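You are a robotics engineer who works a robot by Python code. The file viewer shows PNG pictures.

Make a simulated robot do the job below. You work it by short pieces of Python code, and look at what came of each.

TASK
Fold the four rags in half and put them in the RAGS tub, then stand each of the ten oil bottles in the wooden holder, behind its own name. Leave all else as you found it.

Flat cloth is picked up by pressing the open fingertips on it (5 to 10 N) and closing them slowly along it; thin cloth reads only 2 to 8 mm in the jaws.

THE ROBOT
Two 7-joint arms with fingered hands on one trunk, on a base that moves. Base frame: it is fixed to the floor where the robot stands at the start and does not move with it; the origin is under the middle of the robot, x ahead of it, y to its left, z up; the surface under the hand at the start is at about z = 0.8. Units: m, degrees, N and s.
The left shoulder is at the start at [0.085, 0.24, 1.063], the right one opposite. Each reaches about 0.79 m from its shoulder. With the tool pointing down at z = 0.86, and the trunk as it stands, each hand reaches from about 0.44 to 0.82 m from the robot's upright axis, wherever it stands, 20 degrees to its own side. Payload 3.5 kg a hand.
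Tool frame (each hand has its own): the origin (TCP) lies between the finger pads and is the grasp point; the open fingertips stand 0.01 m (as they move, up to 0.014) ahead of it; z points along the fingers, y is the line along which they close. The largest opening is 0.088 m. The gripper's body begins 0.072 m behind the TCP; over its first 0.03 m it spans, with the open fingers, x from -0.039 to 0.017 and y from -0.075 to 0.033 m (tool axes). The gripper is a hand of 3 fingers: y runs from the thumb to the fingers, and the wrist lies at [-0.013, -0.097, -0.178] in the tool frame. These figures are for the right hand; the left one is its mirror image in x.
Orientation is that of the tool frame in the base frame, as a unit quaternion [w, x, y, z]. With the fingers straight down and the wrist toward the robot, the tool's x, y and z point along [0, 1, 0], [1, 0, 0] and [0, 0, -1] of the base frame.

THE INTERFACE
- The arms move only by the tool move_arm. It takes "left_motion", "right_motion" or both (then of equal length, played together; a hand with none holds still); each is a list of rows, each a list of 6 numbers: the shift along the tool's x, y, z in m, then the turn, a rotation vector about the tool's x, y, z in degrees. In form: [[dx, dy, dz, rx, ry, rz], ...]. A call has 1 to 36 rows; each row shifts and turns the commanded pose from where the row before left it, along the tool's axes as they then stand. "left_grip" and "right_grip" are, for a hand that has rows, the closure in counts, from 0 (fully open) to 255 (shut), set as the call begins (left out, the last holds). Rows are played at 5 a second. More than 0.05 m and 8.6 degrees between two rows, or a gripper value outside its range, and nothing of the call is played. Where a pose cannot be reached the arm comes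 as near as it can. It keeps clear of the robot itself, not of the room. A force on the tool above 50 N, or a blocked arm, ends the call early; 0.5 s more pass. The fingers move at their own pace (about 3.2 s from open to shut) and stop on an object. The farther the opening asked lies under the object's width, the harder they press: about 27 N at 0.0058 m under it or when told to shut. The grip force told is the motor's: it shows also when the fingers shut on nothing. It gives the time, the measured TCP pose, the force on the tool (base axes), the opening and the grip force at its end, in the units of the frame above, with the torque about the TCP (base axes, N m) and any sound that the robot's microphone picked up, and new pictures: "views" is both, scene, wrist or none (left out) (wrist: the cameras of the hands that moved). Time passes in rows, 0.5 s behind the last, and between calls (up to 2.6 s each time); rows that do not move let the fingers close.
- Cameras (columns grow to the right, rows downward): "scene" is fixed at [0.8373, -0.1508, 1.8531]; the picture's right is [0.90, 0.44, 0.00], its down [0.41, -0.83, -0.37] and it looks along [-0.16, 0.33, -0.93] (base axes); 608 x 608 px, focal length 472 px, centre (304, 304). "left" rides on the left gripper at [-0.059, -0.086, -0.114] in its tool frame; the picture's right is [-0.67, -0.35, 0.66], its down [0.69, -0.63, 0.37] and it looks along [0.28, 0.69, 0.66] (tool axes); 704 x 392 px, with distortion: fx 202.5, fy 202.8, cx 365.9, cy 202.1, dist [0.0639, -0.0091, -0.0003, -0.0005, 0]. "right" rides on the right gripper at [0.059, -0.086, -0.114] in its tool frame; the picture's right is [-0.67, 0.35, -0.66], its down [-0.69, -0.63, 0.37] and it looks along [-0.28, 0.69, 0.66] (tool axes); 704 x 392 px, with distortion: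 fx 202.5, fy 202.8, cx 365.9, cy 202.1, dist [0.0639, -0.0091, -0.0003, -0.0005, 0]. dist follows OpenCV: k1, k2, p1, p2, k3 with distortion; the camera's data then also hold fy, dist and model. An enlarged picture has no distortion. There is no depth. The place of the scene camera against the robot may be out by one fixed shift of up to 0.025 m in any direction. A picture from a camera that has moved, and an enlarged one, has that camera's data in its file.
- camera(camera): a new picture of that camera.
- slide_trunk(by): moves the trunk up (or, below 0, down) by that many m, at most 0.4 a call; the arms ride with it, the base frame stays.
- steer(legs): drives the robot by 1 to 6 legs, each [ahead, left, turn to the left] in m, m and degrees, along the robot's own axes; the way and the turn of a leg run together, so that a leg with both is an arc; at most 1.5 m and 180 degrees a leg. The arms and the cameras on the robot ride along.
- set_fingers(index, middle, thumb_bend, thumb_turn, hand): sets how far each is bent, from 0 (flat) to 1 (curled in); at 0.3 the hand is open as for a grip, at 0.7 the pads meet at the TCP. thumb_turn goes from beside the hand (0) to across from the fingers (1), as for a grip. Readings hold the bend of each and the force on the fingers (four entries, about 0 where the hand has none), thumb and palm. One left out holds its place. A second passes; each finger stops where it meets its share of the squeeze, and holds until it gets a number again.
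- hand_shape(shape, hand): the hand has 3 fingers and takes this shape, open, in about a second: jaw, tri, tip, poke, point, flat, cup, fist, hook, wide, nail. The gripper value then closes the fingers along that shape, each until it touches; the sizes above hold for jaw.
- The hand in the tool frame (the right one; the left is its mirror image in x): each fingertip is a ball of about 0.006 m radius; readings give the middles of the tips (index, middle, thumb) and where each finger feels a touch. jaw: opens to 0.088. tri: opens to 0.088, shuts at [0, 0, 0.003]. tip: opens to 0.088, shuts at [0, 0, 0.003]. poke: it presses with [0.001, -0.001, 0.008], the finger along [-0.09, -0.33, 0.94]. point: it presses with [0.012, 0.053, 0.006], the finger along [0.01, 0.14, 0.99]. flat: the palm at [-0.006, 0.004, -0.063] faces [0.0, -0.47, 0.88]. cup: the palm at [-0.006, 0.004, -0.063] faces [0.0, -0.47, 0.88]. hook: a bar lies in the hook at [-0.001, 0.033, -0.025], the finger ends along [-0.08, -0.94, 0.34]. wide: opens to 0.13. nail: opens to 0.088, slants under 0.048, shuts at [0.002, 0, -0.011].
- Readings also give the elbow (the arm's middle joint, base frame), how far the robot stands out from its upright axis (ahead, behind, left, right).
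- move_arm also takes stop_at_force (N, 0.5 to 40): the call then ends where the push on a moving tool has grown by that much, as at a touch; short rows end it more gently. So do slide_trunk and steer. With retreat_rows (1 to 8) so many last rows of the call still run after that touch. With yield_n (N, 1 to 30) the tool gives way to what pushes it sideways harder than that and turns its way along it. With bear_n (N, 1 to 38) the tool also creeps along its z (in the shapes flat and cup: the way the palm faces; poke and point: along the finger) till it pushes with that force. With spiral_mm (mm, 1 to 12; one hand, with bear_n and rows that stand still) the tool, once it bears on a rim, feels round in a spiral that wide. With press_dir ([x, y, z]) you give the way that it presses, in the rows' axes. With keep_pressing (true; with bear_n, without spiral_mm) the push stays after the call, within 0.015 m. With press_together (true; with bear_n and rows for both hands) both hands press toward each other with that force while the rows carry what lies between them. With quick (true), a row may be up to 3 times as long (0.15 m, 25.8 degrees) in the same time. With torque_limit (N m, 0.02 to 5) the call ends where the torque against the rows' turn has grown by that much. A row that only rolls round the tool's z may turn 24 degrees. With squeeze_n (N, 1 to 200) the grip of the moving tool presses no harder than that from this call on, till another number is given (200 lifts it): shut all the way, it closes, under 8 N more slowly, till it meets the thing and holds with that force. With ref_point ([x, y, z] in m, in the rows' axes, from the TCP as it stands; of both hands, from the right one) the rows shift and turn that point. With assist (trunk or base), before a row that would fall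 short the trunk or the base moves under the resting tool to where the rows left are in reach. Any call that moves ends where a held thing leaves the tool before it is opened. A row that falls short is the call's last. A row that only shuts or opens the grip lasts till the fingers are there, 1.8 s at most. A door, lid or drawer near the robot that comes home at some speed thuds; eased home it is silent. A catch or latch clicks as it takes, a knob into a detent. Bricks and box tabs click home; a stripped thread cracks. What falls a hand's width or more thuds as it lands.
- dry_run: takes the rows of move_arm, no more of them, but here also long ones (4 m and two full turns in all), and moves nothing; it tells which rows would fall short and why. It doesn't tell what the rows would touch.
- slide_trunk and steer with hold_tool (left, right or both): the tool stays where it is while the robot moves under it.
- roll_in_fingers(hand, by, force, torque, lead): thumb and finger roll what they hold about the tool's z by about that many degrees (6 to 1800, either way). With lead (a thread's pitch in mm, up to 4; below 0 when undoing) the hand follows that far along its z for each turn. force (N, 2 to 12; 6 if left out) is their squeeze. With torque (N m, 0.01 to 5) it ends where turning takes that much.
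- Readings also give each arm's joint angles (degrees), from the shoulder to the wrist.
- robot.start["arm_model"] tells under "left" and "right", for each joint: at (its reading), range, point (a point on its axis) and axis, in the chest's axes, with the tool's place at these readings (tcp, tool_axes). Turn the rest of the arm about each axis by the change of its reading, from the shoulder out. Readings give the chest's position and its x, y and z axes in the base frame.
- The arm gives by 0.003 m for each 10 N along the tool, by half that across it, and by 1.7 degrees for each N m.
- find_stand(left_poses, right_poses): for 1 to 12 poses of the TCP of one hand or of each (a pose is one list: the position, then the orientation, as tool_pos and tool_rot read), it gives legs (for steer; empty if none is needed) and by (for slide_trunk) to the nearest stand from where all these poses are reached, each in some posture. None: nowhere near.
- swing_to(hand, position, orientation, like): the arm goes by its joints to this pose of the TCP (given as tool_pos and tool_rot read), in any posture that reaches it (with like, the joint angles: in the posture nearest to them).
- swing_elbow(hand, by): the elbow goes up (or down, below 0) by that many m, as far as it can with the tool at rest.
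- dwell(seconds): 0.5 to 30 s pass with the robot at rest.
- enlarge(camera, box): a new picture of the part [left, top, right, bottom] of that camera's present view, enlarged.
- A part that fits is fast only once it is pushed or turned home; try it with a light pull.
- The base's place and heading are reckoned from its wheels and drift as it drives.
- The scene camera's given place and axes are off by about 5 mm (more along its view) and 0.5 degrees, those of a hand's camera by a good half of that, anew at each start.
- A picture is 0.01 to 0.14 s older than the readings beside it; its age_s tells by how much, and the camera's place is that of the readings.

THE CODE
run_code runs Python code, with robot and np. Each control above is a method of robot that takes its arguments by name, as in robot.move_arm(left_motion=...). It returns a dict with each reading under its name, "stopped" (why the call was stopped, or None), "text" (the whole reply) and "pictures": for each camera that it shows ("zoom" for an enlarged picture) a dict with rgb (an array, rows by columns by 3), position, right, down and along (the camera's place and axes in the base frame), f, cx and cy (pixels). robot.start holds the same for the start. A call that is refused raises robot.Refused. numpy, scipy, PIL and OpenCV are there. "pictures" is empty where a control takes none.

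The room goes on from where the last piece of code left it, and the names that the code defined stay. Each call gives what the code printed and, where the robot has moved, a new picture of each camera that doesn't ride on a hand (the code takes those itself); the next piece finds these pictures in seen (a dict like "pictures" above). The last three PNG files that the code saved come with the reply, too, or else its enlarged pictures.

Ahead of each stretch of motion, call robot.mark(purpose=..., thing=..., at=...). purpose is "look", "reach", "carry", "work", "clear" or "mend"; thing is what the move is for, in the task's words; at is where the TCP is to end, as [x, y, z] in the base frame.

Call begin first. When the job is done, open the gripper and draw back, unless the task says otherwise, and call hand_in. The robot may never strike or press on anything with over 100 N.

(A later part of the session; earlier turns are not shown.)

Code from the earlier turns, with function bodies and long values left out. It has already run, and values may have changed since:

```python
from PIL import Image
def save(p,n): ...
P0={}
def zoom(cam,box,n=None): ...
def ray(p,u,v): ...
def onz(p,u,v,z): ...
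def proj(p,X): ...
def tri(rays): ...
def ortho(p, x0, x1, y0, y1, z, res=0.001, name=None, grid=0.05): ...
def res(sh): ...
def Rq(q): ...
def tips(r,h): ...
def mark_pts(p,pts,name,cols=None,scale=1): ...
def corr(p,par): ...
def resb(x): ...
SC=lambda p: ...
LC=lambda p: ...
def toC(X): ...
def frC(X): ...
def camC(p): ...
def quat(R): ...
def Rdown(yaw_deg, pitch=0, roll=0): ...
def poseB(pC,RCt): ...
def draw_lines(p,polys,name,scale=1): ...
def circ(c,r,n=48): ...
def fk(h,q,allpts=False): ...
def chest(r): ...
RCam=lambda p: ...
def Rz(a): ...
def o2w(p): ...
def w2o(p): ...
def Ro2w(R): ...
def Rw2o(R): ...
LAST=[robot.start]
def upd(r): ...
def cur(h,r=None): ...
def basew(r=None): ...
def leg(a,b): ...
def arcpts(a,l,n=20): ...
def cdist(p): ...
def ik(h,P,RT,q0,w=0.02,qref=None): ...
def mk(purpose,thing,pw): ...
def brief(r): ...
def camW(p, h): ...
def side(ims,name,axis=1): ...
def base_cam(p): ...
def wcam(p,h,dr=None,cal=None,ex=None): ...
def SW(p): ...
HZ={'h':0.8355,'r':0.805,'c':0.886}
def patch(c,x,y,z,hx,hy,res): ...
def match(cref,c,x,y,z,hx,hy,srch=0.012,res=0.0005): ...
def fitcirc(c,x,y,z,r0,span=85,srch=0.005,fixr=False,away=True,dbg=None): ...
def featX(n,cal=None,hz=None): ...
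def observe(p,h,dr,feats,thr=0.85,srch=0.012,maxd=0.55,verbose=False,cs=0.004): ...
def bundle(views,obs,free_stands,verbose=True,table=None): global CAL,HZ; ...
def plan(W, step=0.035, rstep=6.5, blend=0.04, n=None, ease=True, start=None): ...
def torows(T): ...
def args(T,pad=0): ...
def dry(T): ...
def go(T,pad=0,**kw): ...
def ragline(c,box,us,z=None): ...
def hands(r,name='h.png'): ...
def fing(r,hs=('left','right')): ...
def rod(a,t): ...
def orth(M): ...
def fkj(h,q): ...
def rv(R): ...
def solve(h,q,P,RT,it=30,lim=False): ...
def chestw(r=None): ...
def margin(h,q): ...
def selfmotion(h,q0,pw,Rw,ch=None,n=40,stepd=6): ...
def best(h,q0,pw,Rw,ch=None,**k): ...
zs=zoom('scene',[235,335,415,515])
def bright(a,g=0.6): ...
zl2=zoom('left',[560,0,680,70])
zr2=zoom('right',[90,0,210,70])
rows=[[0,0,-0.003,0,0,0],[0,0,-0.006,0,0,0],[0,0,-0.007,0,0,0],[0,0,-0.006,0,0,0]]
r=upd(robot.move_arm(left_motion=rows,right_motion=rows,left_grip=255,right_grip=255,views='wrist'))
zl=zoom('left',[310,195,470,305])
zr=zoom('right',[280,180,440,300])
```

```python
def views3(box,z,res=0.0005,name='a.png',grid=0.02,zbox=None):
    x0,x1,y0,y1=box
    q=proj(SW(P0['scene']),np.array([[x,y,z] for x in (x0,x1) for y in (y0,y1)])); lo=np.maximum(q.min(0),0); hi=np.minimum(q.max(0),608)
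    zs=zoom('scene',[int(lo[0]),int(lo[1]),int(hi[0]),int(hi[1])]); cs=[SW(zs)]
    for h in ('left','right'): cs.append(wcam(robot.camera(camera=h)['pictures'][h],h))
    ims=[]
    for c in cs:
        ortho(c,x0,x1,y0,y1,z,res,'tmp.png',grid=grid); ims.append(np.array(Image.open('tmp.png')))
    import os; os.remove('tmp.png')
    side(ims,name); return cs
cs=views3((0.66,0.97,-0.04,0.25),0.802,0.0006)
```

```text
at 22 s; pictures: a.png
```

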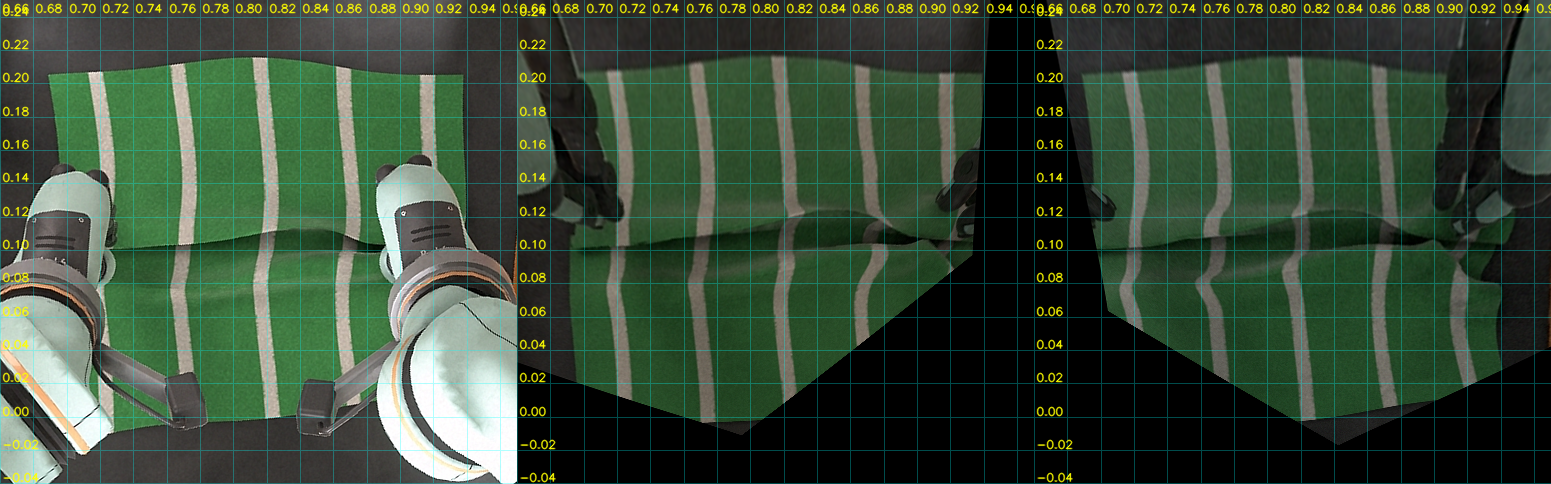

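```python
mk('mend','green rag',[0.904,0.10,0.811])
T=plan({'left':[([0.724,0.100,0.822],Rdown(90,0.6))],'right':[([0.905,0.100,0.822],Rdown(97,0.6))]},n=4,ease=False)
r=go(T,pad=7,left_grip=115,right_grip=115,bear_n=6,views='wrist'); fing(r); hands(r); print(r['left_moment'],r['right_moment'])
cs=views3((0.66,0.97,-0.04,0.25),0.802,0.0006)
```

```text
t 25.0 stopped None base [ 0.6171 -0.3208 91.3335] travel [-0.155, 0.3]
  left [0.724  0.1003 0.8148] F [0.9, 0.2, 1.8] w 0.0492 gf 0.1 elb [0.4303 0.0653 0.999 ]
  right [0.9054 0.1003 0.812 ] F [1.5, 1.0, 0.6] w 0.0471 gf 0.1 elb [ 1.1504 -0.152   1.087 ]
  left ff [0.0, 0.0, 0.0, 0.1, 0.0, 0.0] tips [[-0.0051, 0.03, 0.003], [0.0093, 0.0299, 0.0026], [-0.0002, -0.0314, 0.0031]]
  right ff [0.0, 0.1, 0.0, 0.0, 0.1, 0.0] tips [[0.0051, 0.0297, 0.0026], [-0.0103, 0.0295, 0.003], [0.0001, -0.0308, 0.0026]]
[-0.06, 0.22, 0.45] [-0.05, 0.0, 0.24]
at 25 s; pictures: scene, h.png, a.png
```

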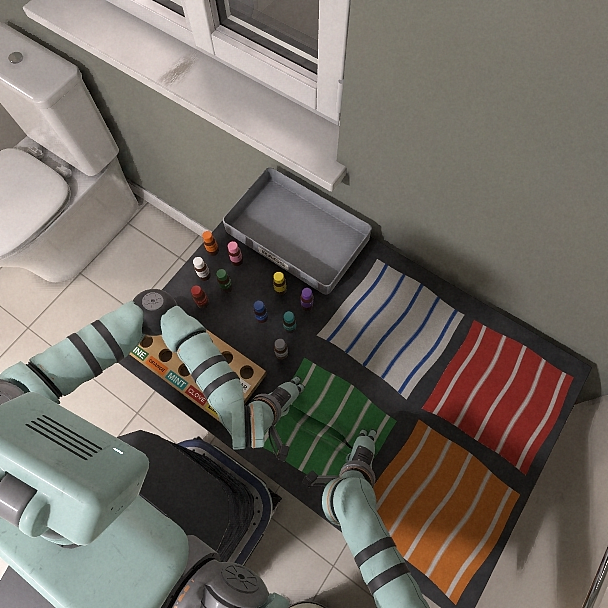

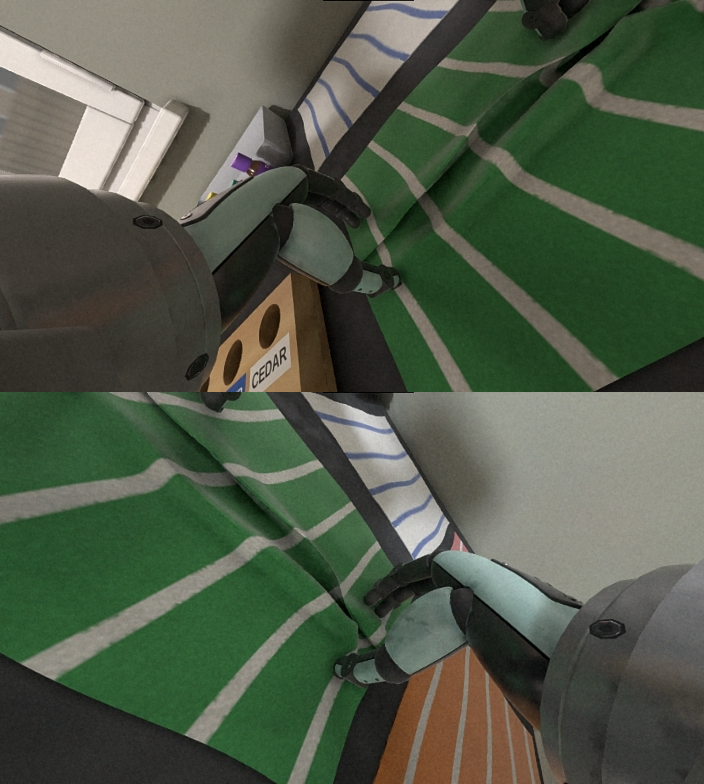

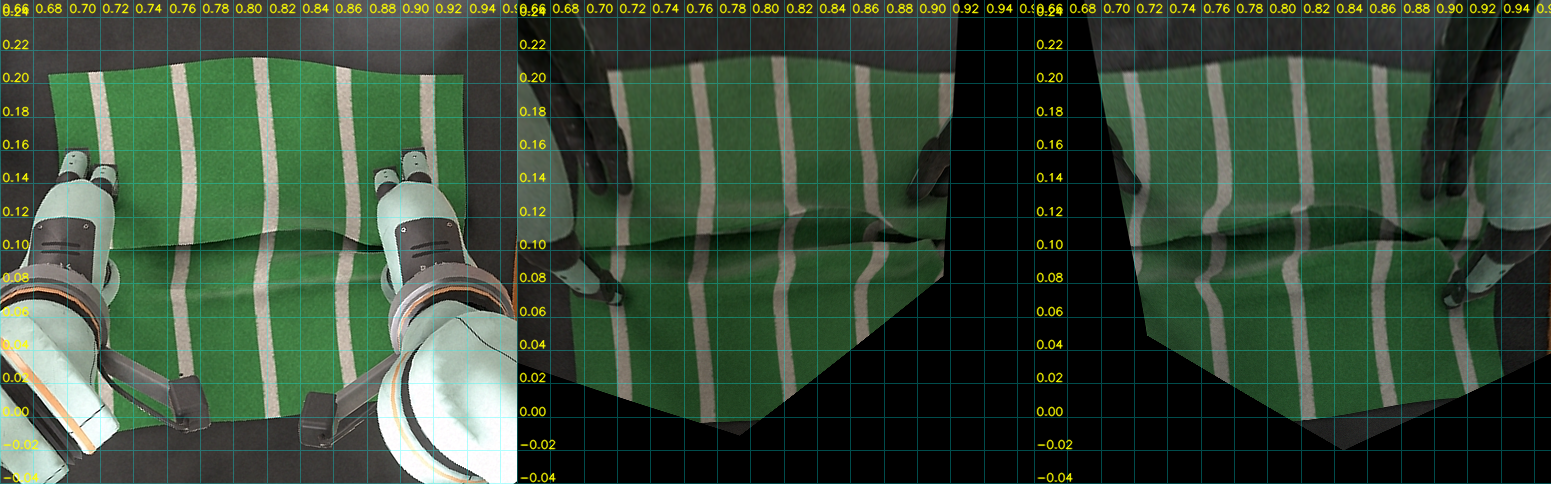

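```python
def dz(d,n=2,pad=0): return [[0,0,d/n,0,0,0]]*n+[[0.]*6]*pad
r=upd(robot.move_arm(left_motion=dz(0.0052,2,3),right_motion=dz(0.0028,2,3),bear_n=6)); brief(r); fing(r); print(r['left_moment'],r['right_moment'])
r=upd(robot.move_arm(left_motion=dz(0,1,4),right_motion=dz(0,1,4),left_grip=0,right_grip=0,bear_n=6,views='wrist')); brief(r); fing(r); hands(r); print(r['left_moment'],r['right_moment'])
cs=views3((0.66,0.97,-0.04,0.25),0.802,0.0006)
```

```text
t 26.1 stopped None base [ 0.6171 -0.3208 91.3335] travel [-0.155, 0.3]
  left [0.7237 0.0993 0.8105] F [1.2, 0.1, 5.2] w 0.048 gf 0.0 elb [0.4305 0.0644 0.996 ]
  right [0.9052 0.1    0.8104] F [1.1, 1.7, 7.2] w 0.0474 gf 0.0 elb [ 1.1503 -0.151   1.085 ]
  left ff [0.0, 0.0, 0.0, 0.1, 0.1, 0.0] tips [[-0.0051, 0.03, 0.003], [0.0093, 0.0299, 0.0026], [0.0001, -0.0307, 0.0021]]
  right ff [0.0, 0.1, 0.0, 0.1, 0.0, 0.0] tips [[0.0051, 0.0297, 0.0026], [-0.0093, 0.03, 0.0025], [0.0002, -0.0309, 0.0023]]
[0.18, 0.18, 0.48] [-0.2, 0.04, 0.17]
t 29.0 stopped None base [ 0.6171 -0.3208 91.3335] travel [-0.155, 0.3]
  left [0.7238 0.1001 0.8095] F [0.7, 2.3, 6.7] w 0.081 gf 0.1 elb [0.4315 0.0645 0.996 ]
  right [0.9053 0.1006 0.8097] F [0.2, 1.8, 6.2] w 0.0807 gf 0.1 elb [ 1.1513 -0.1509  1.084 ]
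  left ff [0.0, 0.0, 0.0, 0.1, 0.1, 0.0] tips [[-0.005, 0.0486, 0.0019], [0.009, 0.0487, 0.003], [0.0001, -0.0498, 0.0002]]
  right ff [0.0, 0.1, 0.0, 0.0, 0.0, 0.0] tips [[0.0048, 0.0503, 0.0017], [-0.0082, 0.0491, 0.0041], [0.0005, -0.0459, 0.0017]]
[0.33, 0.14, 0.39] [-0.02, -0.27, 0.04]
at 30 s; pictures: scene, h.png, a.png
```

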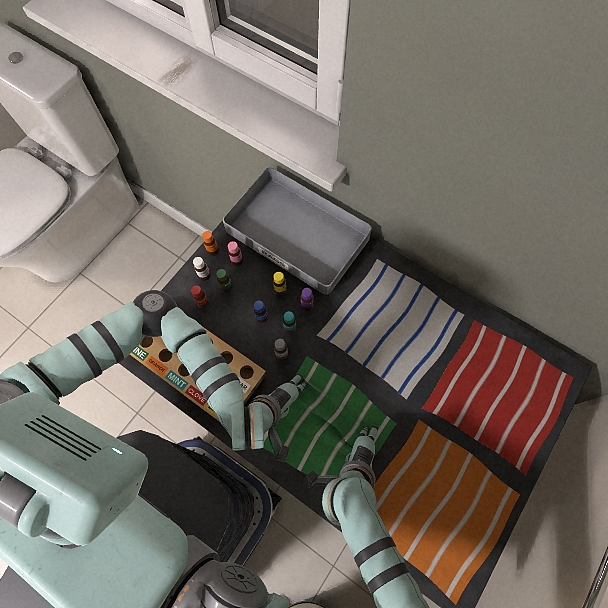

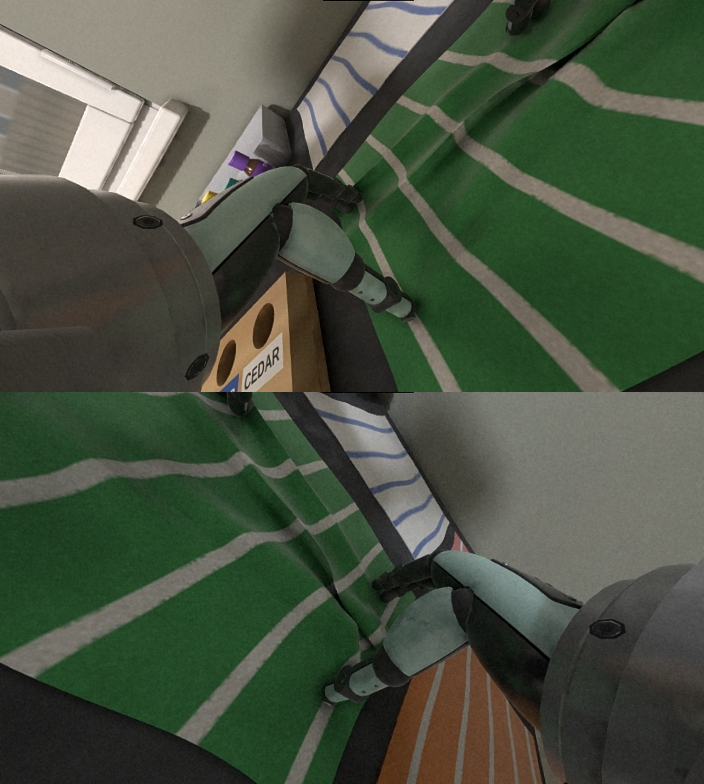

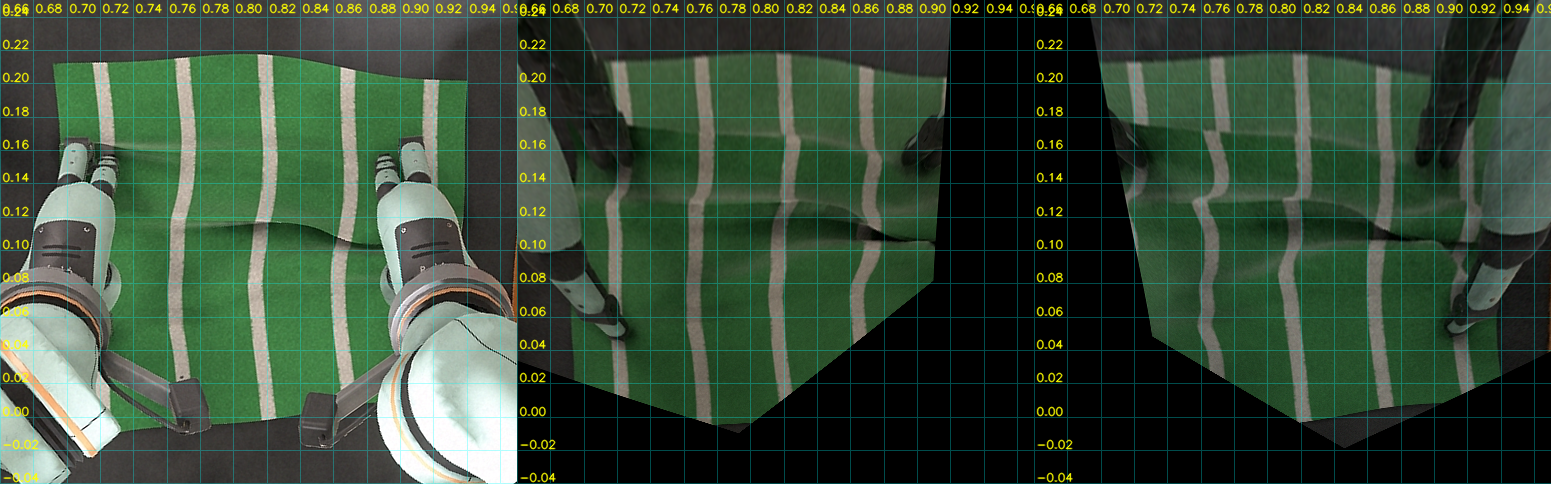

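```python
def tipsw(h,r=None):
    r=r or LAST[0]; return o2w(tips(r,h))
def tilt(h,r=None):
    R=cur(h,r)[1]; return np.degrees([np.arctan2(R[1,1],R[0,1]),np.arcsin(R[2,1]),np.arcsin(R[2,0])])
for h in ('left','right'): print(h,tipsw(h),'yaw,pitch,roll',tilt(h))
print(r['text'])
zl=zoom('left',[310,150,500,340]); zr=zoom('right',[250,150,440,340]); side([bright(zl['rgb']),bright(zr['rgb'])],'a.png',0)
zl2=zoom('left',[460,0,704,130]); zr2=zoom('right',[60,0,304,130])
side([bright(zl2['rgb']),bright(zr2['rgb'])],'b.png',0)
```

```text
left [[0.7288 0.1487 0.8084]
 [0.7148 0.1488 0.8073]
 [0.7237 0.0503 0.8085]] yaw,pitch,roll [89.9771  0.9137  0.078 ]
right [[0.8943 0.1499 0.809 ]
 [0.9074 0.1504 0.8066]
 [0.9105 0.055  0.8071]] yaw,pitch,roll [97.1016  1.1532 -0.3172]
time: 29.0
left_tool_pos: [0.7341, -0.0264, 0.8095]
left_tool_rot: [0.0, 0.085, 0.996, 0.008]
left_force: [0.7, 2.3, 6.7]
left_mean force: [1.0, 1.98, 6.9]
left_moment: [0.33, 0.14, 0.39]
left_grip_width: 0.081
left_finger_force: 0.1
left_shape: jaw
left_bend: [0.3, 0.31, 0.34, 0.97]
left_finger forces: [0.0, 0.0, 0.0, 0.1, 0.1, 0.0]
left_fingertips: [[-0.005, 0.0486, 0.0019], [0.009, 0.0487, 0.003], [0.0001, -0.0498, 0.0002]]
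left_joint angles: [89.5, 12.2, -78.8, 104.3, 81.8, -125.8, 149.6]
left_elbow: [0.44, -0.012, 0.996]
right_tool_pos: [0.9131, -0.0566, 0.8097]
right_tool_rot: [0.003, 0.023, 1.0, 0.01]
right_force: [0.2, 1.8, 6.2]
right_mean force: [-0.21, 2.46, 6.72]
right_moment: [-0.02, -0.27, 0.04]
right_grip_width: 0.0807
right_finger_force: 0.1
right_shape: jaw
right_bend: [0.3, 0.31, 0.38, 0.97]
right_finger forces: [0.0, 0.1, 0.0, 0.0, 0.0, 0.0]
right_fingertips: [[0.0048, 0.0503, 0.0017], [-0.0082, 0.0491, 0.0041], [0.0005, -0.0459, 0.0017]]
right_joint angles: [33.6, 95.7, -42.0, 141.1, -160.7, 62.7, -123.8]
right_elbow: [1.113, -0.346, 1.084]
left joints allow a turn about the tool's z of: [220.0, -10.0]
right joints allow a turn about the tool's z of: [0.0, -30.0]
trunk travel left (down, up): [-0.155, 0.3]
robot x, y, heading: [0.5578, -0.4232, 81.6]
stands out: [0.48, 0.26, 0.3, 0.6]
chest position: [0.5681, -0.3825, 1.0759]
chest axes: [[0.1446, 0.9611, -0.2354], [-0.9888, 0.1489, 0.0006], [0.0356, 0.2327, 0.9719]]
at 32 s; pictures: a.png, b.png
```

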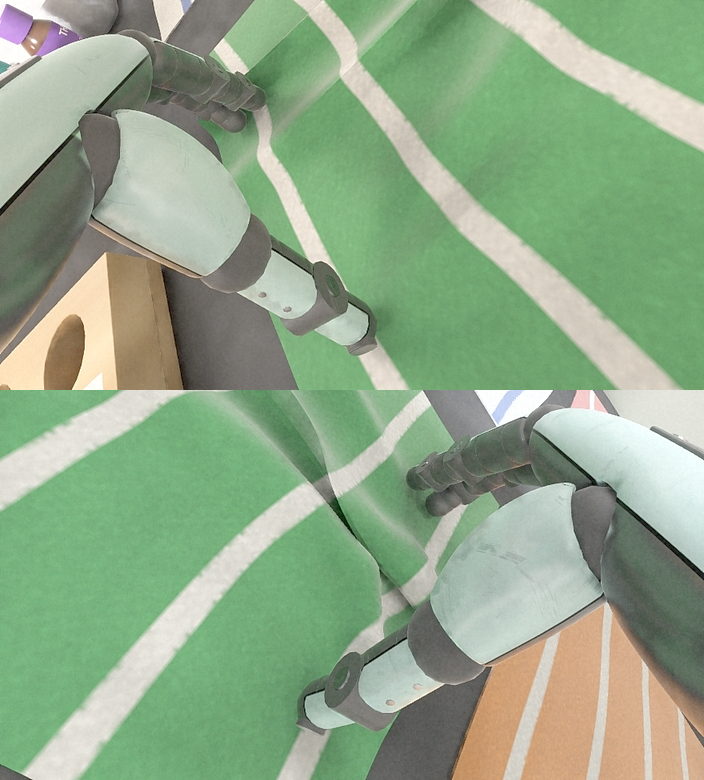

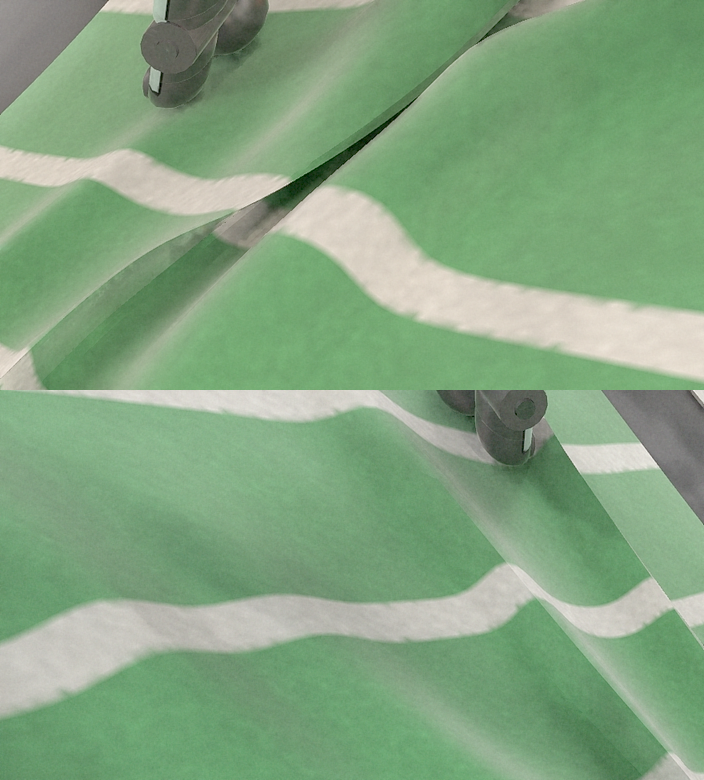

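```python
RL=Rdown(90,-4); RR=Rdown(95,-4)
mk('mend','green rag',[0.905,0.193,0.814])
T=plan({'left':[([0.724,0.103,0.832],Rdown(90,0)),([0.724,0.150,0.832],RL),([0.724,0.151,0.8128],RL)],
        'right':[([0.905,0.103,0.832],Rdown(97,0)),([0.905,0.142,0.832],RR),([0.905,0.143,0.8128],RR)]},step=0.012,blend=0.01)
r=go(T,pad=1); fing(r)
for h in ('left','right'): print(h,tipsw(h),tilt(h))
```

```text
t 34.3 stopped None base [ 0.6171 -0.3208 91.3335] travel [-0.155, 0.3]
  left [0.7243 0.15   0.8133] F [-0.4, 0.8, 8.9] w 0.081 gf 0.1 elb [0.4233 0.0652 0.994 ]
  right [0.9046 0.1423 0.8135] F [2.3, -0.7, 8.6] w 0.0825 gf 0.1 elb [ 1.1417 -0.119   1.059 ]
  left ff [0.0, 0.1, 0.1, 0.1, 0.0, 0.1] tips [[-0.0048, 0.0501, 0.0015], [0.0099, 0.0508, 0.0031], [-0.0001, -0.0518, 0.0008]]
  right ff [0.1, 0.1, 0.1, 0.1, 0.1, 0.1] tips [[0.0048, 0.0503, 0.0017], [-0.0099, 0.0499, 0.0034], [-0.0003, -0.051, 0.0007]]
left [[0.7292 0.1998 0.8084]
 [0.7145 0.2005 0.8067]
 [0.7242 0.0982 0.816 ]] [89.8599 -3.901  -0.1067]
right [[0.8955 0.1918 0.8085]
 [0.9101 0.1926 0.8068]
 [0.9094 0.0916 0.8162]] [95.0356 -3.787   0.0739]
at 34 s; pictures: scene
```

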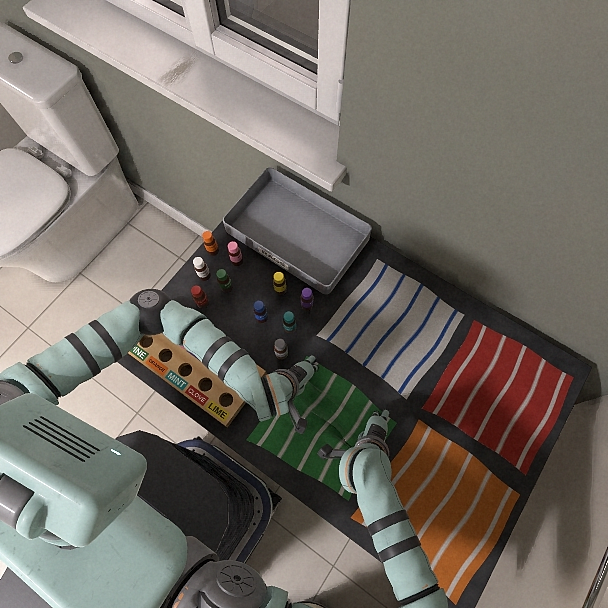

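```python
T=plan({'left':[([0.724,0.187,0.8131],RL)],'right':[([0.905,0.192,0.8131],RR)]},n=8)
r=go(T,bear_n=5,views='wrist'); fing(r); hands(r)
cs=views3((0.66,0.97,-0.04,0.28),0.802,0.0006)
```

```text
t 38.5 stopped None base [ 0.6171 -0.3207 91.3335] travel [-0.155, 0.3]
  left [0.7237 0.1873 0.8136] F [0.6, -1.9, 4.8] w 0.0813 gf 0.0 elb [0.4252 0.0655 0.995 ]
  right [0.9045 0.1919 0.8135] F [0.3, -3.6, 5.3] w 0.0828 gf 0.0 elb [ 1.1286 -0.0898  1.039 ]
  left ff [0.1, 0.1, 0.1, 0.0, 0.0, 0.0] tips [[-0.0048, 0.0501, 0.0015], [0.0093, 0.0552, 0.0017], [-0.0001, -0.0518, 0.0008]]
  right ff [0.1, 0.0, 0.0, 0.0, 0.0, 0.0] tips [[0.0048, 0.0503, 0.0017], [-0.009, 0.0543, 0.003], [-0.0003, -0.051, 0.0007]]
at 39 s; pictures: scene, h.png, a.png
```

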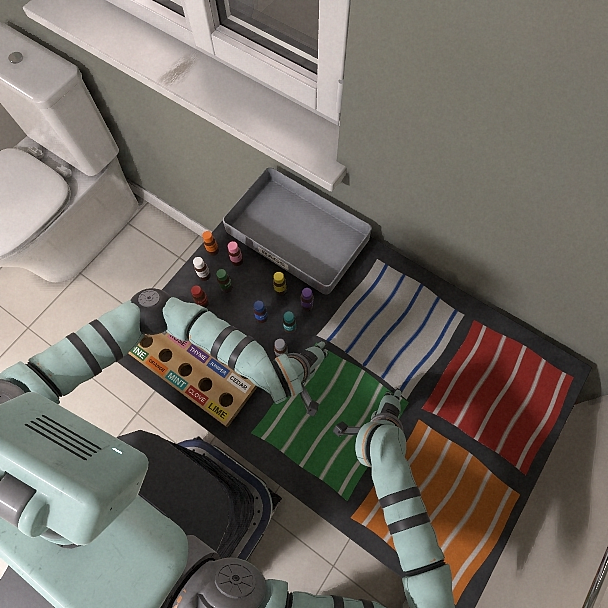

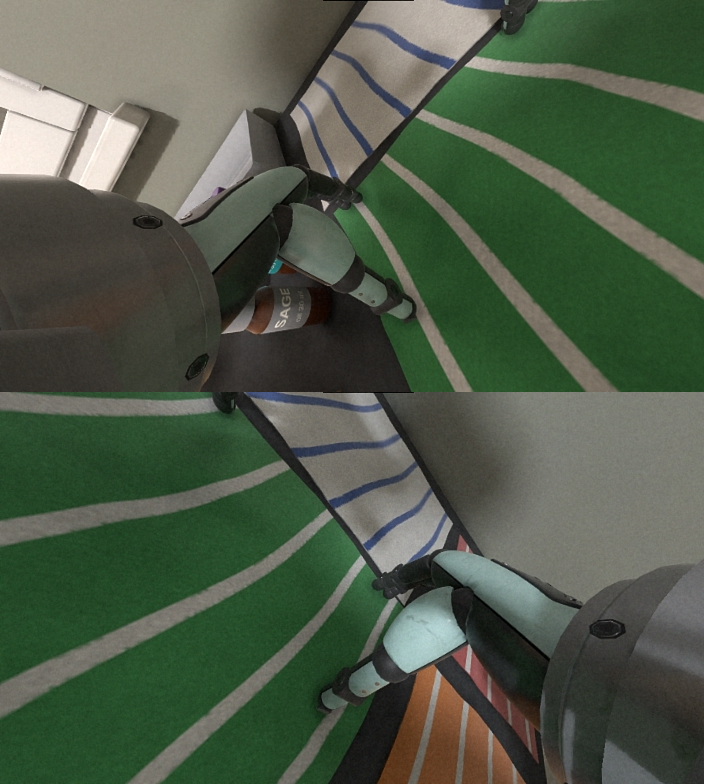

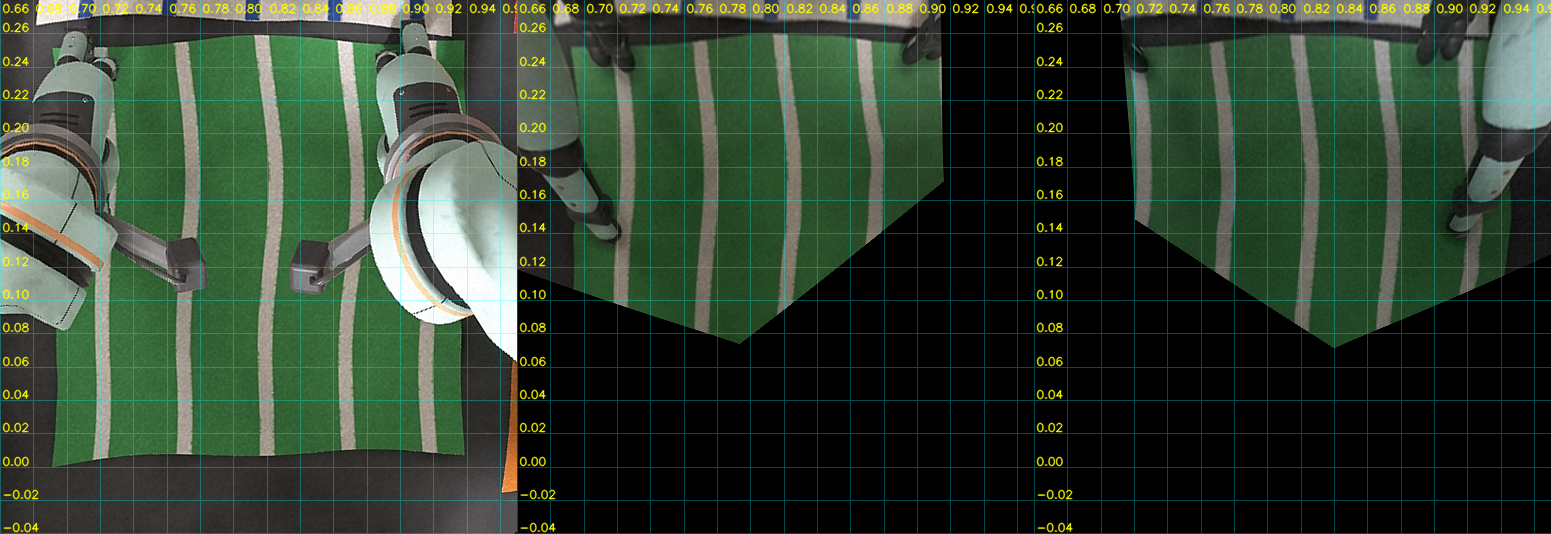

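```python
RL=Rdown(90,0.3); RR=Rdown(93,0.3)
mk('reach','green rag',[0.904,0.132,0.81])
T=plan({'left':[([0.724,0.186,0.828],Rdown(90,-3)),([0.724,0.1295,0.830],RL),([0.724,0.1295,0.8085],RL)],
        'right':[([0.9045,0.191,0.828],Rdown(95,-3)),([0.904,0.132,0.830],RR),([0.904,0.132,0.8085],RR)]},step=0.012,blend=0.01)
dry(T)
```

```text
DRY 11 every row is in reach
left fingertips at the last pose, as now bent (base frame): [[0.753, 0.052, 0.805], [0.739, 0.056, 0.805], [0.731, -0.047, 0.806]]
right fingertips at the last pose, as now bent (base frame): [[0.919, 0.025, 0.804], [0.933, 0.026, 0.803], [0.912, -0.076, 0.806]]
at 40 s; pictures: scene
```

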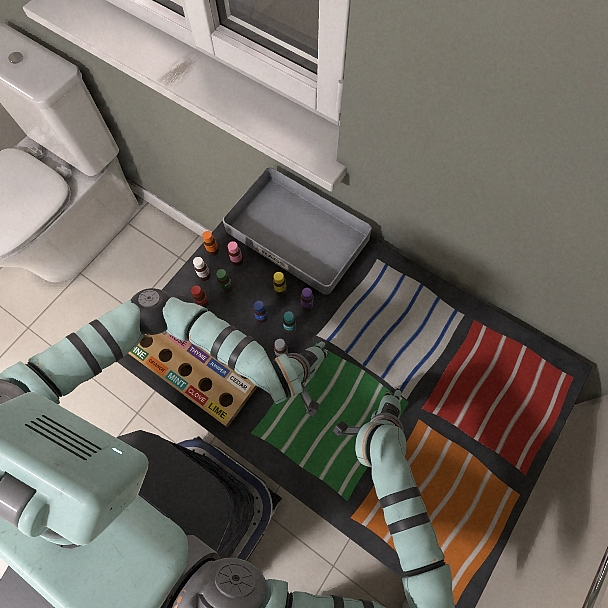

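```python
T=plan({'left':[([0.724,0.186,0.824],RL)],'right':[([0.9045,0.191,0.824],Rdown(94,0))]},n=2,ease=False)
r=go(T)
T=plan({'left':[([0.724,0.1295,0.826],RL),([0.724,0.1295,0.8085],RL)],
        'right':[([0.904,0.132,0.826],RR),([0.904,0.132,0.8085],RR)]},n=11,blend=0.008)
r=go(T,pad=1,left_grip=133,right_grip=133,views='wrist'); fing(r); hands(r)
for h in ('left','right'): print(h,tipsw(h),tilt(h),r[h+'_moment'])
```

```text
t 42.6 stopped None base [ 0.6171 -0.3209 91.3335] travel [-0.155, 0.3]
  left [0.7241 0.1868 0.8226] F [0.3, 0.5, 0.9] w 0.0813 gf 0.1 elb [0.4241 0.0663 0.999 ]
  right [0.9052 0.1909 0.8214] F [2.3, 0.7, -1.5] w 0.0822 gf 0.1 elb [ 1.1319 -0.0974  1.044 ]
t 45.3 stopped None base [ 0.6171 -0.3208 91.3335] travel [-0.155, 0.3]
  left [0.7242 0.1297 0.8104] F [0.0, 1.8, 7.3] w 0.042 gf 0.0 elb [0.4266 0.0637 0.99  ]
  right [0.9043 0.1327 0.8104] F [1.0, 1.7, 6.0] w 0.042 gf 0.1 elb [ 1.1456 -0.1295  1.061 ]
  left ff [0.0, 0.1, 0.1, 0.0, 0.0, 0.1] tips [[-0.0047, 0.0269, 0.0029], [0.0085, 0.0284, 0.0037], [0.0, -0.0278, 0.002]]
  right ff [0.0, 0.0, 0.0, 0.0, 0.1, 0.0] tips [[0.0053, 0.0263, 0.0026], [-0.009, 0.0263, 0.003], [-0.0003, -0.029, 0.0014]]
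left [[0.7288 0.1566 0.8077]
 [0.7156 0.1581 0.8069]
 [0.7243 0.1019 0.8082]] [90.2151  0.4471  0.1522] [-0.02, 0.04, 0.09]
right [[0.8976 0.1587 0.8079]
 [0.9119 0.1595 0.8075]
 [0.9061 0.1038 0.8089]] [92.9665  0.2153  0.2424] [0.01, 0.04, 0.07]
at 45 s; pictures: scene, h.png
```

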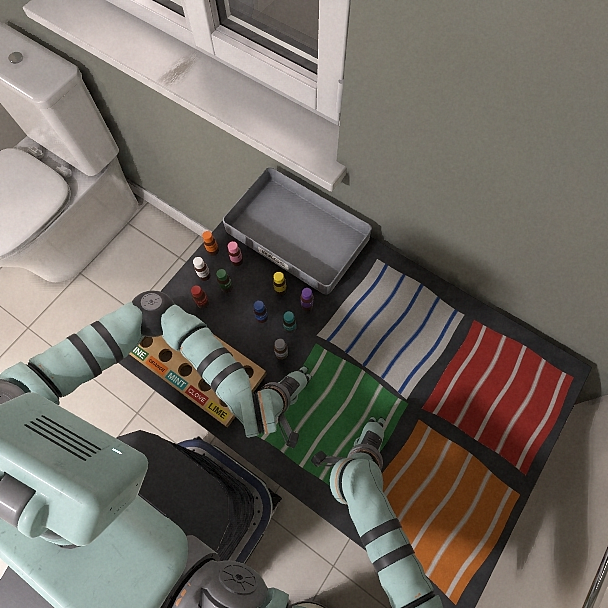

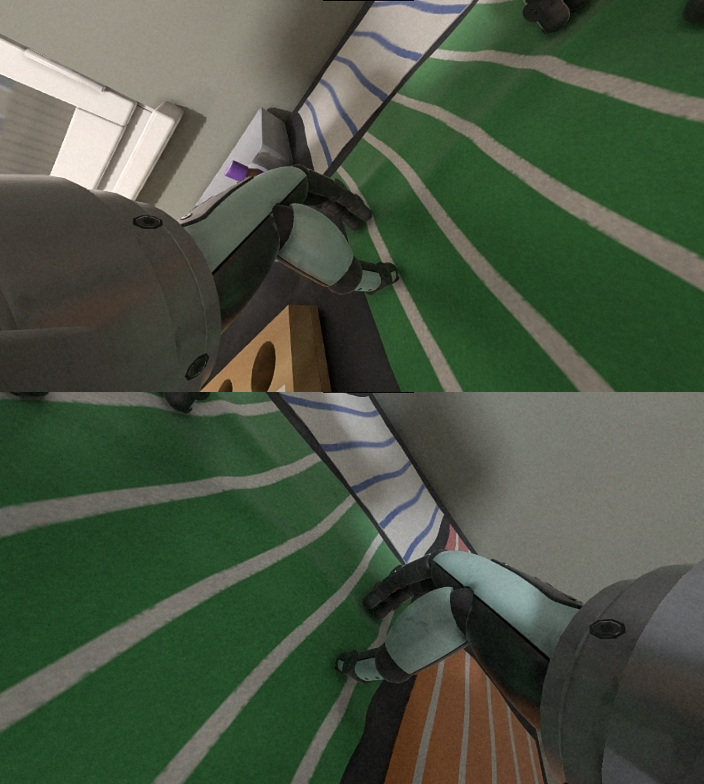

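```python
mk('work','green rag',cur('right')[0])
rows=[[0,0,0.001,-0.4,0,0]]+[[0.]*6]*3
r=upd(robot.move_arm(left_motion=rows,right_motion=rows,left_grip=180,right_grip=180,bear_n=10,views='wrist')); brief(r); fing(r); hands(r)
for h in ('left','right'): print(h,tipsw(h),tilt(h),r[h+'_moment'])
zl=zoom('left',[320,180,480,320]); zr=zoom('right',[270,180,430,320]); side([bright(zl['rgb']),bright(zr['rgb'])],'b.png',0)
cs=views3((0.66,0.97,-0.04,0.28),0.802,0.0006)
```

```text
t 46.6 stopped None base [ 0.6171 -0.3207 91.3335] travel [-0.155, 0.3]
  left [0.724  0.1304 0.8082] F [0.2, 1.5, 2.8] w 0.0201 gf 12.0 elb [0.4266 0.0637 0.989 ]
  right [0.9037 0.1326 0.8079] F [0.4, 1.9, 5.9] w 0.0204 gf 10.2 elb [ 1.1456 -0.1295  1.06  ]
  left ff [0.0, 0.0, 0.0, 0.0, 0.0, 0.1] tips [[-0.0053, 0.0087, 0.0002], [0.0089, 0.01, -0.0001], [-0.0024, -0.003, -0.0032]]
  right ff [0.0, 0.0, 0.0, 0.1, 0.0, 0.0] tips [[0.0043, 0.0093, 0.0003], [-0.0087, 0.0122, -0.0001], [0.0002, -0.0016, -0.0028]]
left [[0.7292 0.1392 0.8081]
 [0.715  0.1404 0.8085]
 [0.7264 0.1274 0.8113]] [90.2135  0.6563  0.3994] [-0.04, 0.04, 0.04]
right [[0.8989 0.1417 0.8077]
 [0.9117 0.1453 0.808 ]
 [0.9036 0.131  0.8107]] [93.0807  0.33    0.2488] [-0.13, 0.2, 0.1]
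at 48 s; pictures: scene, h.png, b.png, a.png
```

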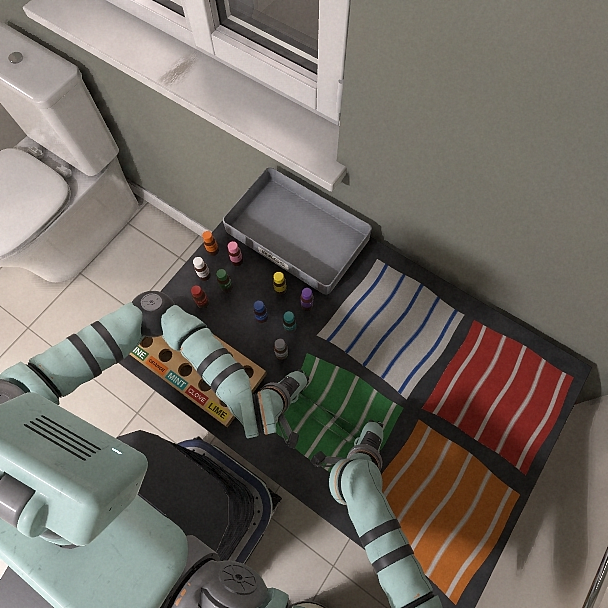

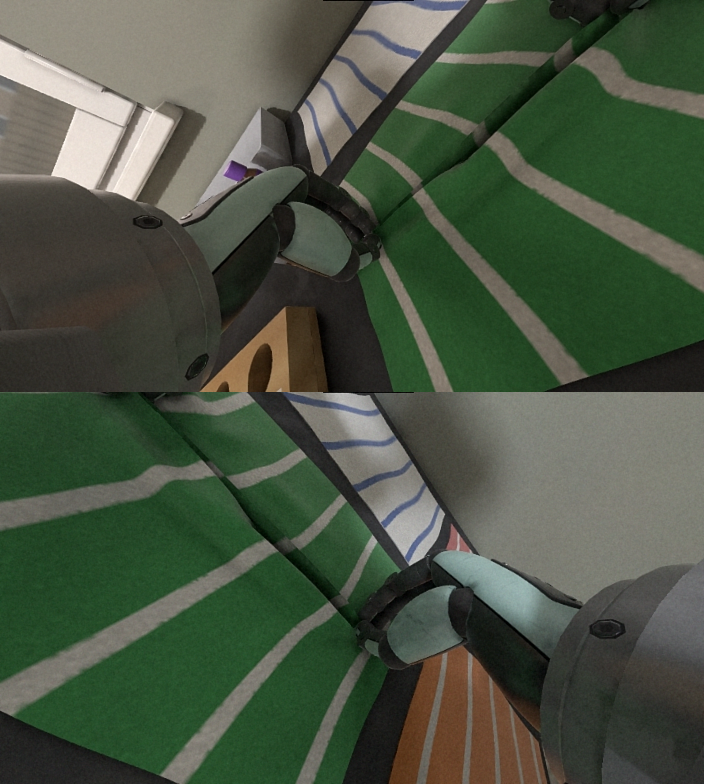

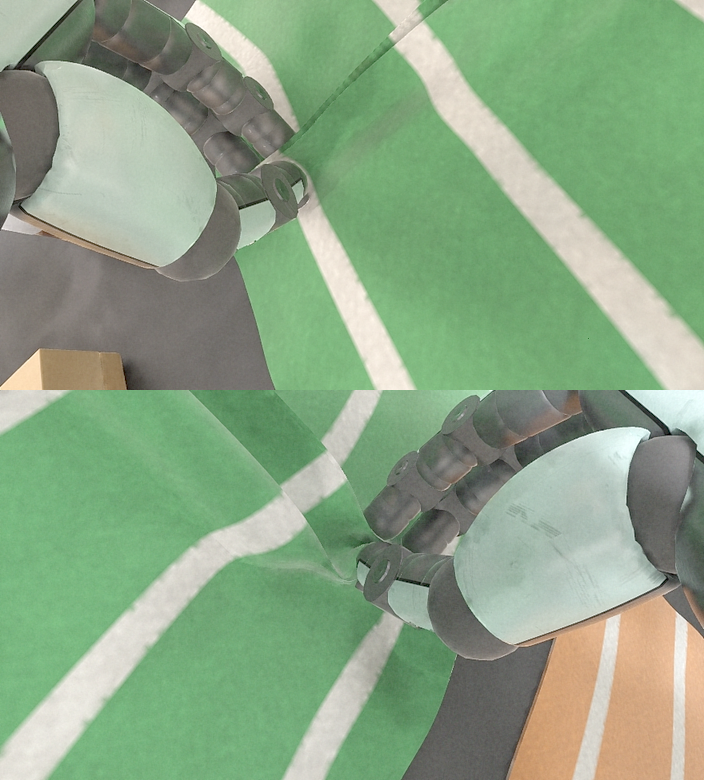

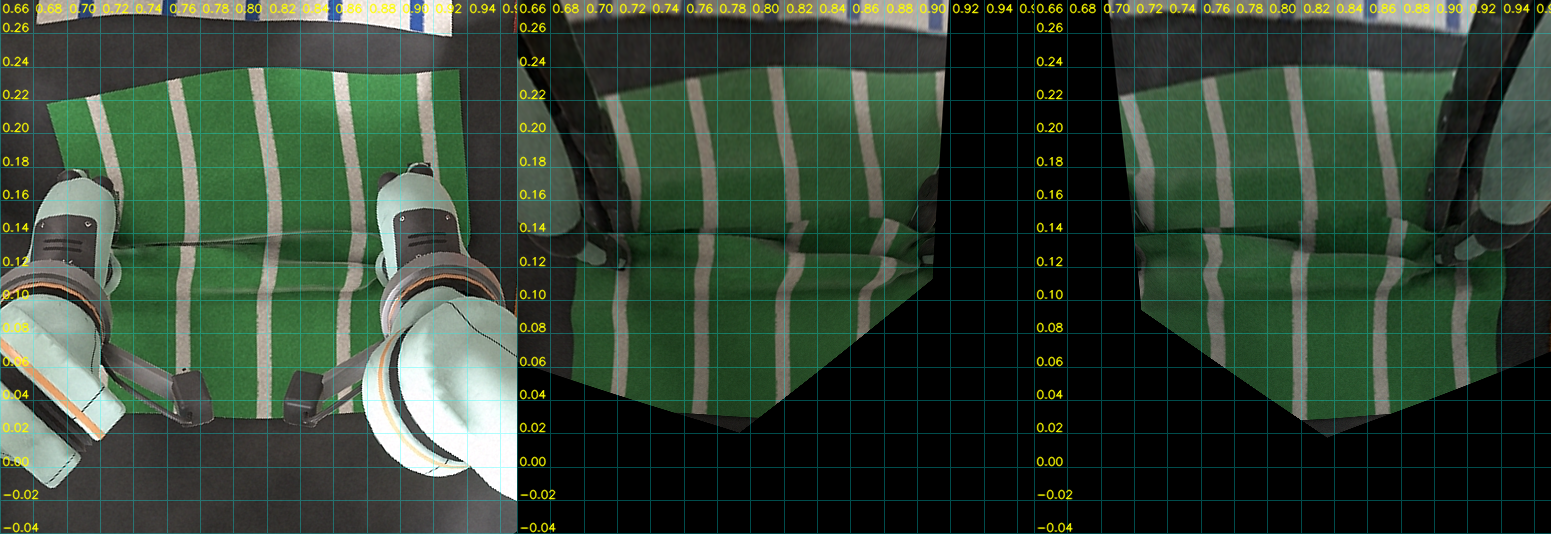

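```python
print(r['text'])
zl=zoom('left',[335,210,425,280]); zr=zoom('right',[320,205,410,275]); side([bright(zl['rgb']),bright(zr['rgb'])],'a.png',0)
zl2=zoom('left',[520,0,680,90]); zr2=zoom('right',[90,0,250,90])
side([bright(zl2['rgb']),bright(zr2['rgb'])],'b.png',0)
zoom('scene',[265,365,395,495],'c.png');
```

```text
time: 46.6
left_tool_pos: [0.7394, 0.0035, 0.8082]
left_tool_rot: [-0.003, 0.083, 0.997, 0.006]
left_force: [0.2, 1.5, 2.8]
left_mean force: [0.02, 0.48, 7.63]
left_moment: [-0.04, 0.04, 0.04]
left_grip_width: 0.0201
left_finger_force: 12.0
left_shape: jaw
left_bend: [0.71, 0.7, 0.64, 1.0]
left_finger forces: [0.0, 0.0, 0.0, 0.0, 0.0, 0.1]
left_fingertips: [[-0.0053, 0.0087, 0.0002], [0.0089, 0.01, -0.0001], [-0.0024, -0.003, -0.0032]]
left_joint angles: [87.9, 12.5, -76.2, 99.3, 77.9, -122.0, 141.5]
left_elbow: [0.435, -0.012, 0.989]
right_tool_pos: [0.9169, -0.0247, 0.8079]
right_tool_rot: [-0.002, 0.058, 0.998, 0.003]
right_force: [0.4, 1.9, 5.9]
right_mean force: [1.09, 0.79, 8.69]
right_moment: [-0.13, 0.2, 0.1]
right_grip_width: 0.0204
right_finger_force: 10.2
right_shape: jaw
right_bend: [0.71, 0.67, 0.64, 1.0]
right_finger forces: [0.0, 0.0, 0.0, 0.1, 0.0, 0.0]
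right_fingertips: [[0.0043, 0.0093, 0.0003], [-0.0087, 0.0122, -0.0001], [0.0002, -0.0016, -0.0028]]
right_joint angles: [39.6, 89.6, -43.7, 135.4, -158.9, 69.0, -127.7]
right_elbow: [1.111, -0.324, 1.06]
left joints allow a turn about the tool's z of: [190.0, -20.0]
right joints allow a turn about the tool's z of: [0.0, -30.0]
trunk travel left (down, up): [-0.155, 0.3]
robot x, y, heading: [0.5578, -0.4231, 81.6]
stands out: [0.5, 0.26, 0.3, 0.6]
chest position: [0.5685, -0.3816, 1.0757]
chest axes: [[0.1444, 0.9608, -0.2365], [-0.9889, 0.1488, 0.0008], [0.0359, 0.2337, 0.9716]]
at 48 s; pictures: a.png, b.png, c.png
```

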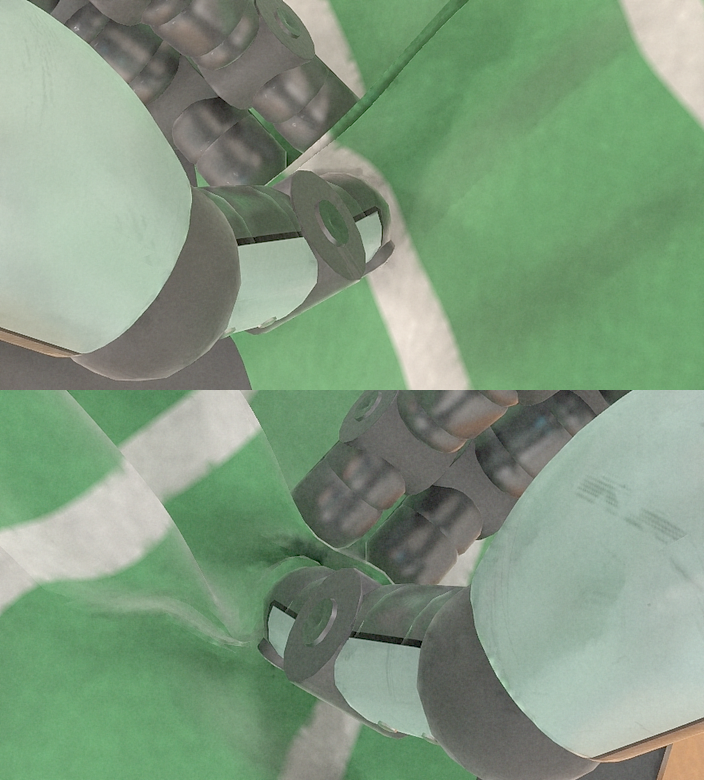

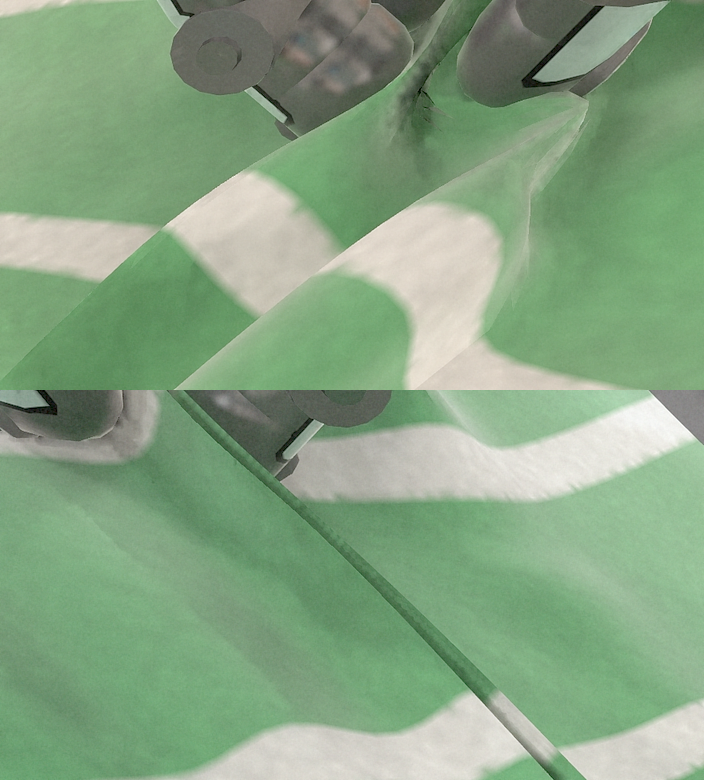

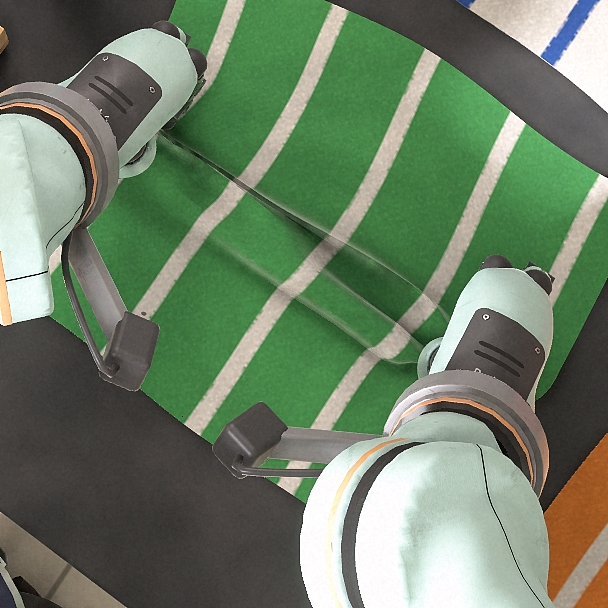

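```python
mk('carry','green rag',cur('right')[0]+[0,0,0.032])
rows=[[0,0,-d,0,0,0] for d in (0.0005,0.001,0.001,0.001,0.0015,0.003,0.005,0.007,0.008,0.006)]
r=upd(robot.move_arm(left_motion=rows,right_motion=rows,left_grip=255,right_grip=255,squeeze_n=14,views='wrist')); brief(r); fing(r); hands(r)
zl=zoom('left',[320,180,480,320]); zr=zoom('right',[270,180,430,320]); side([bright(zl['rgb']),bright(zr['rgb'])],'b.png',0)
```

```text
t 50.5 stopped None base [ 0.6171 -0.3208 91.3335] travel [-0.155, 0.3]
  left [0.7248 0.13   0.8417] F [-0.2, 0.1, -0.3] w 0.0012 gf 13.9 elb [0.4287 0.0691 1.011 ]
  right [0.9038 0.1323 0.8411] F [0.7, 2.2, -0.2] w 0.0039 gf 14.4 elb [ 1.1463 -0.1335  1.083 ]
  left ff [0.1, 0.1, 0.1, 0.0, 0.0, 0.0] tips [[-0.0088, 0.0032, 0.0038], [0.0087, 0.0032, 0.0019], [-0.0013, -0.006, 0.0018]]
  right ff [0.1, 0.0, 0.0, 0.1, 0.0, 0.0] tips [[0.0051, 0.0047, 0.0031], [-0.0085, 0.005, 0.0015], [-0.0006, -0.0046, 0.001]]
at 51 s; pictures: scene, h.png, b.png
```

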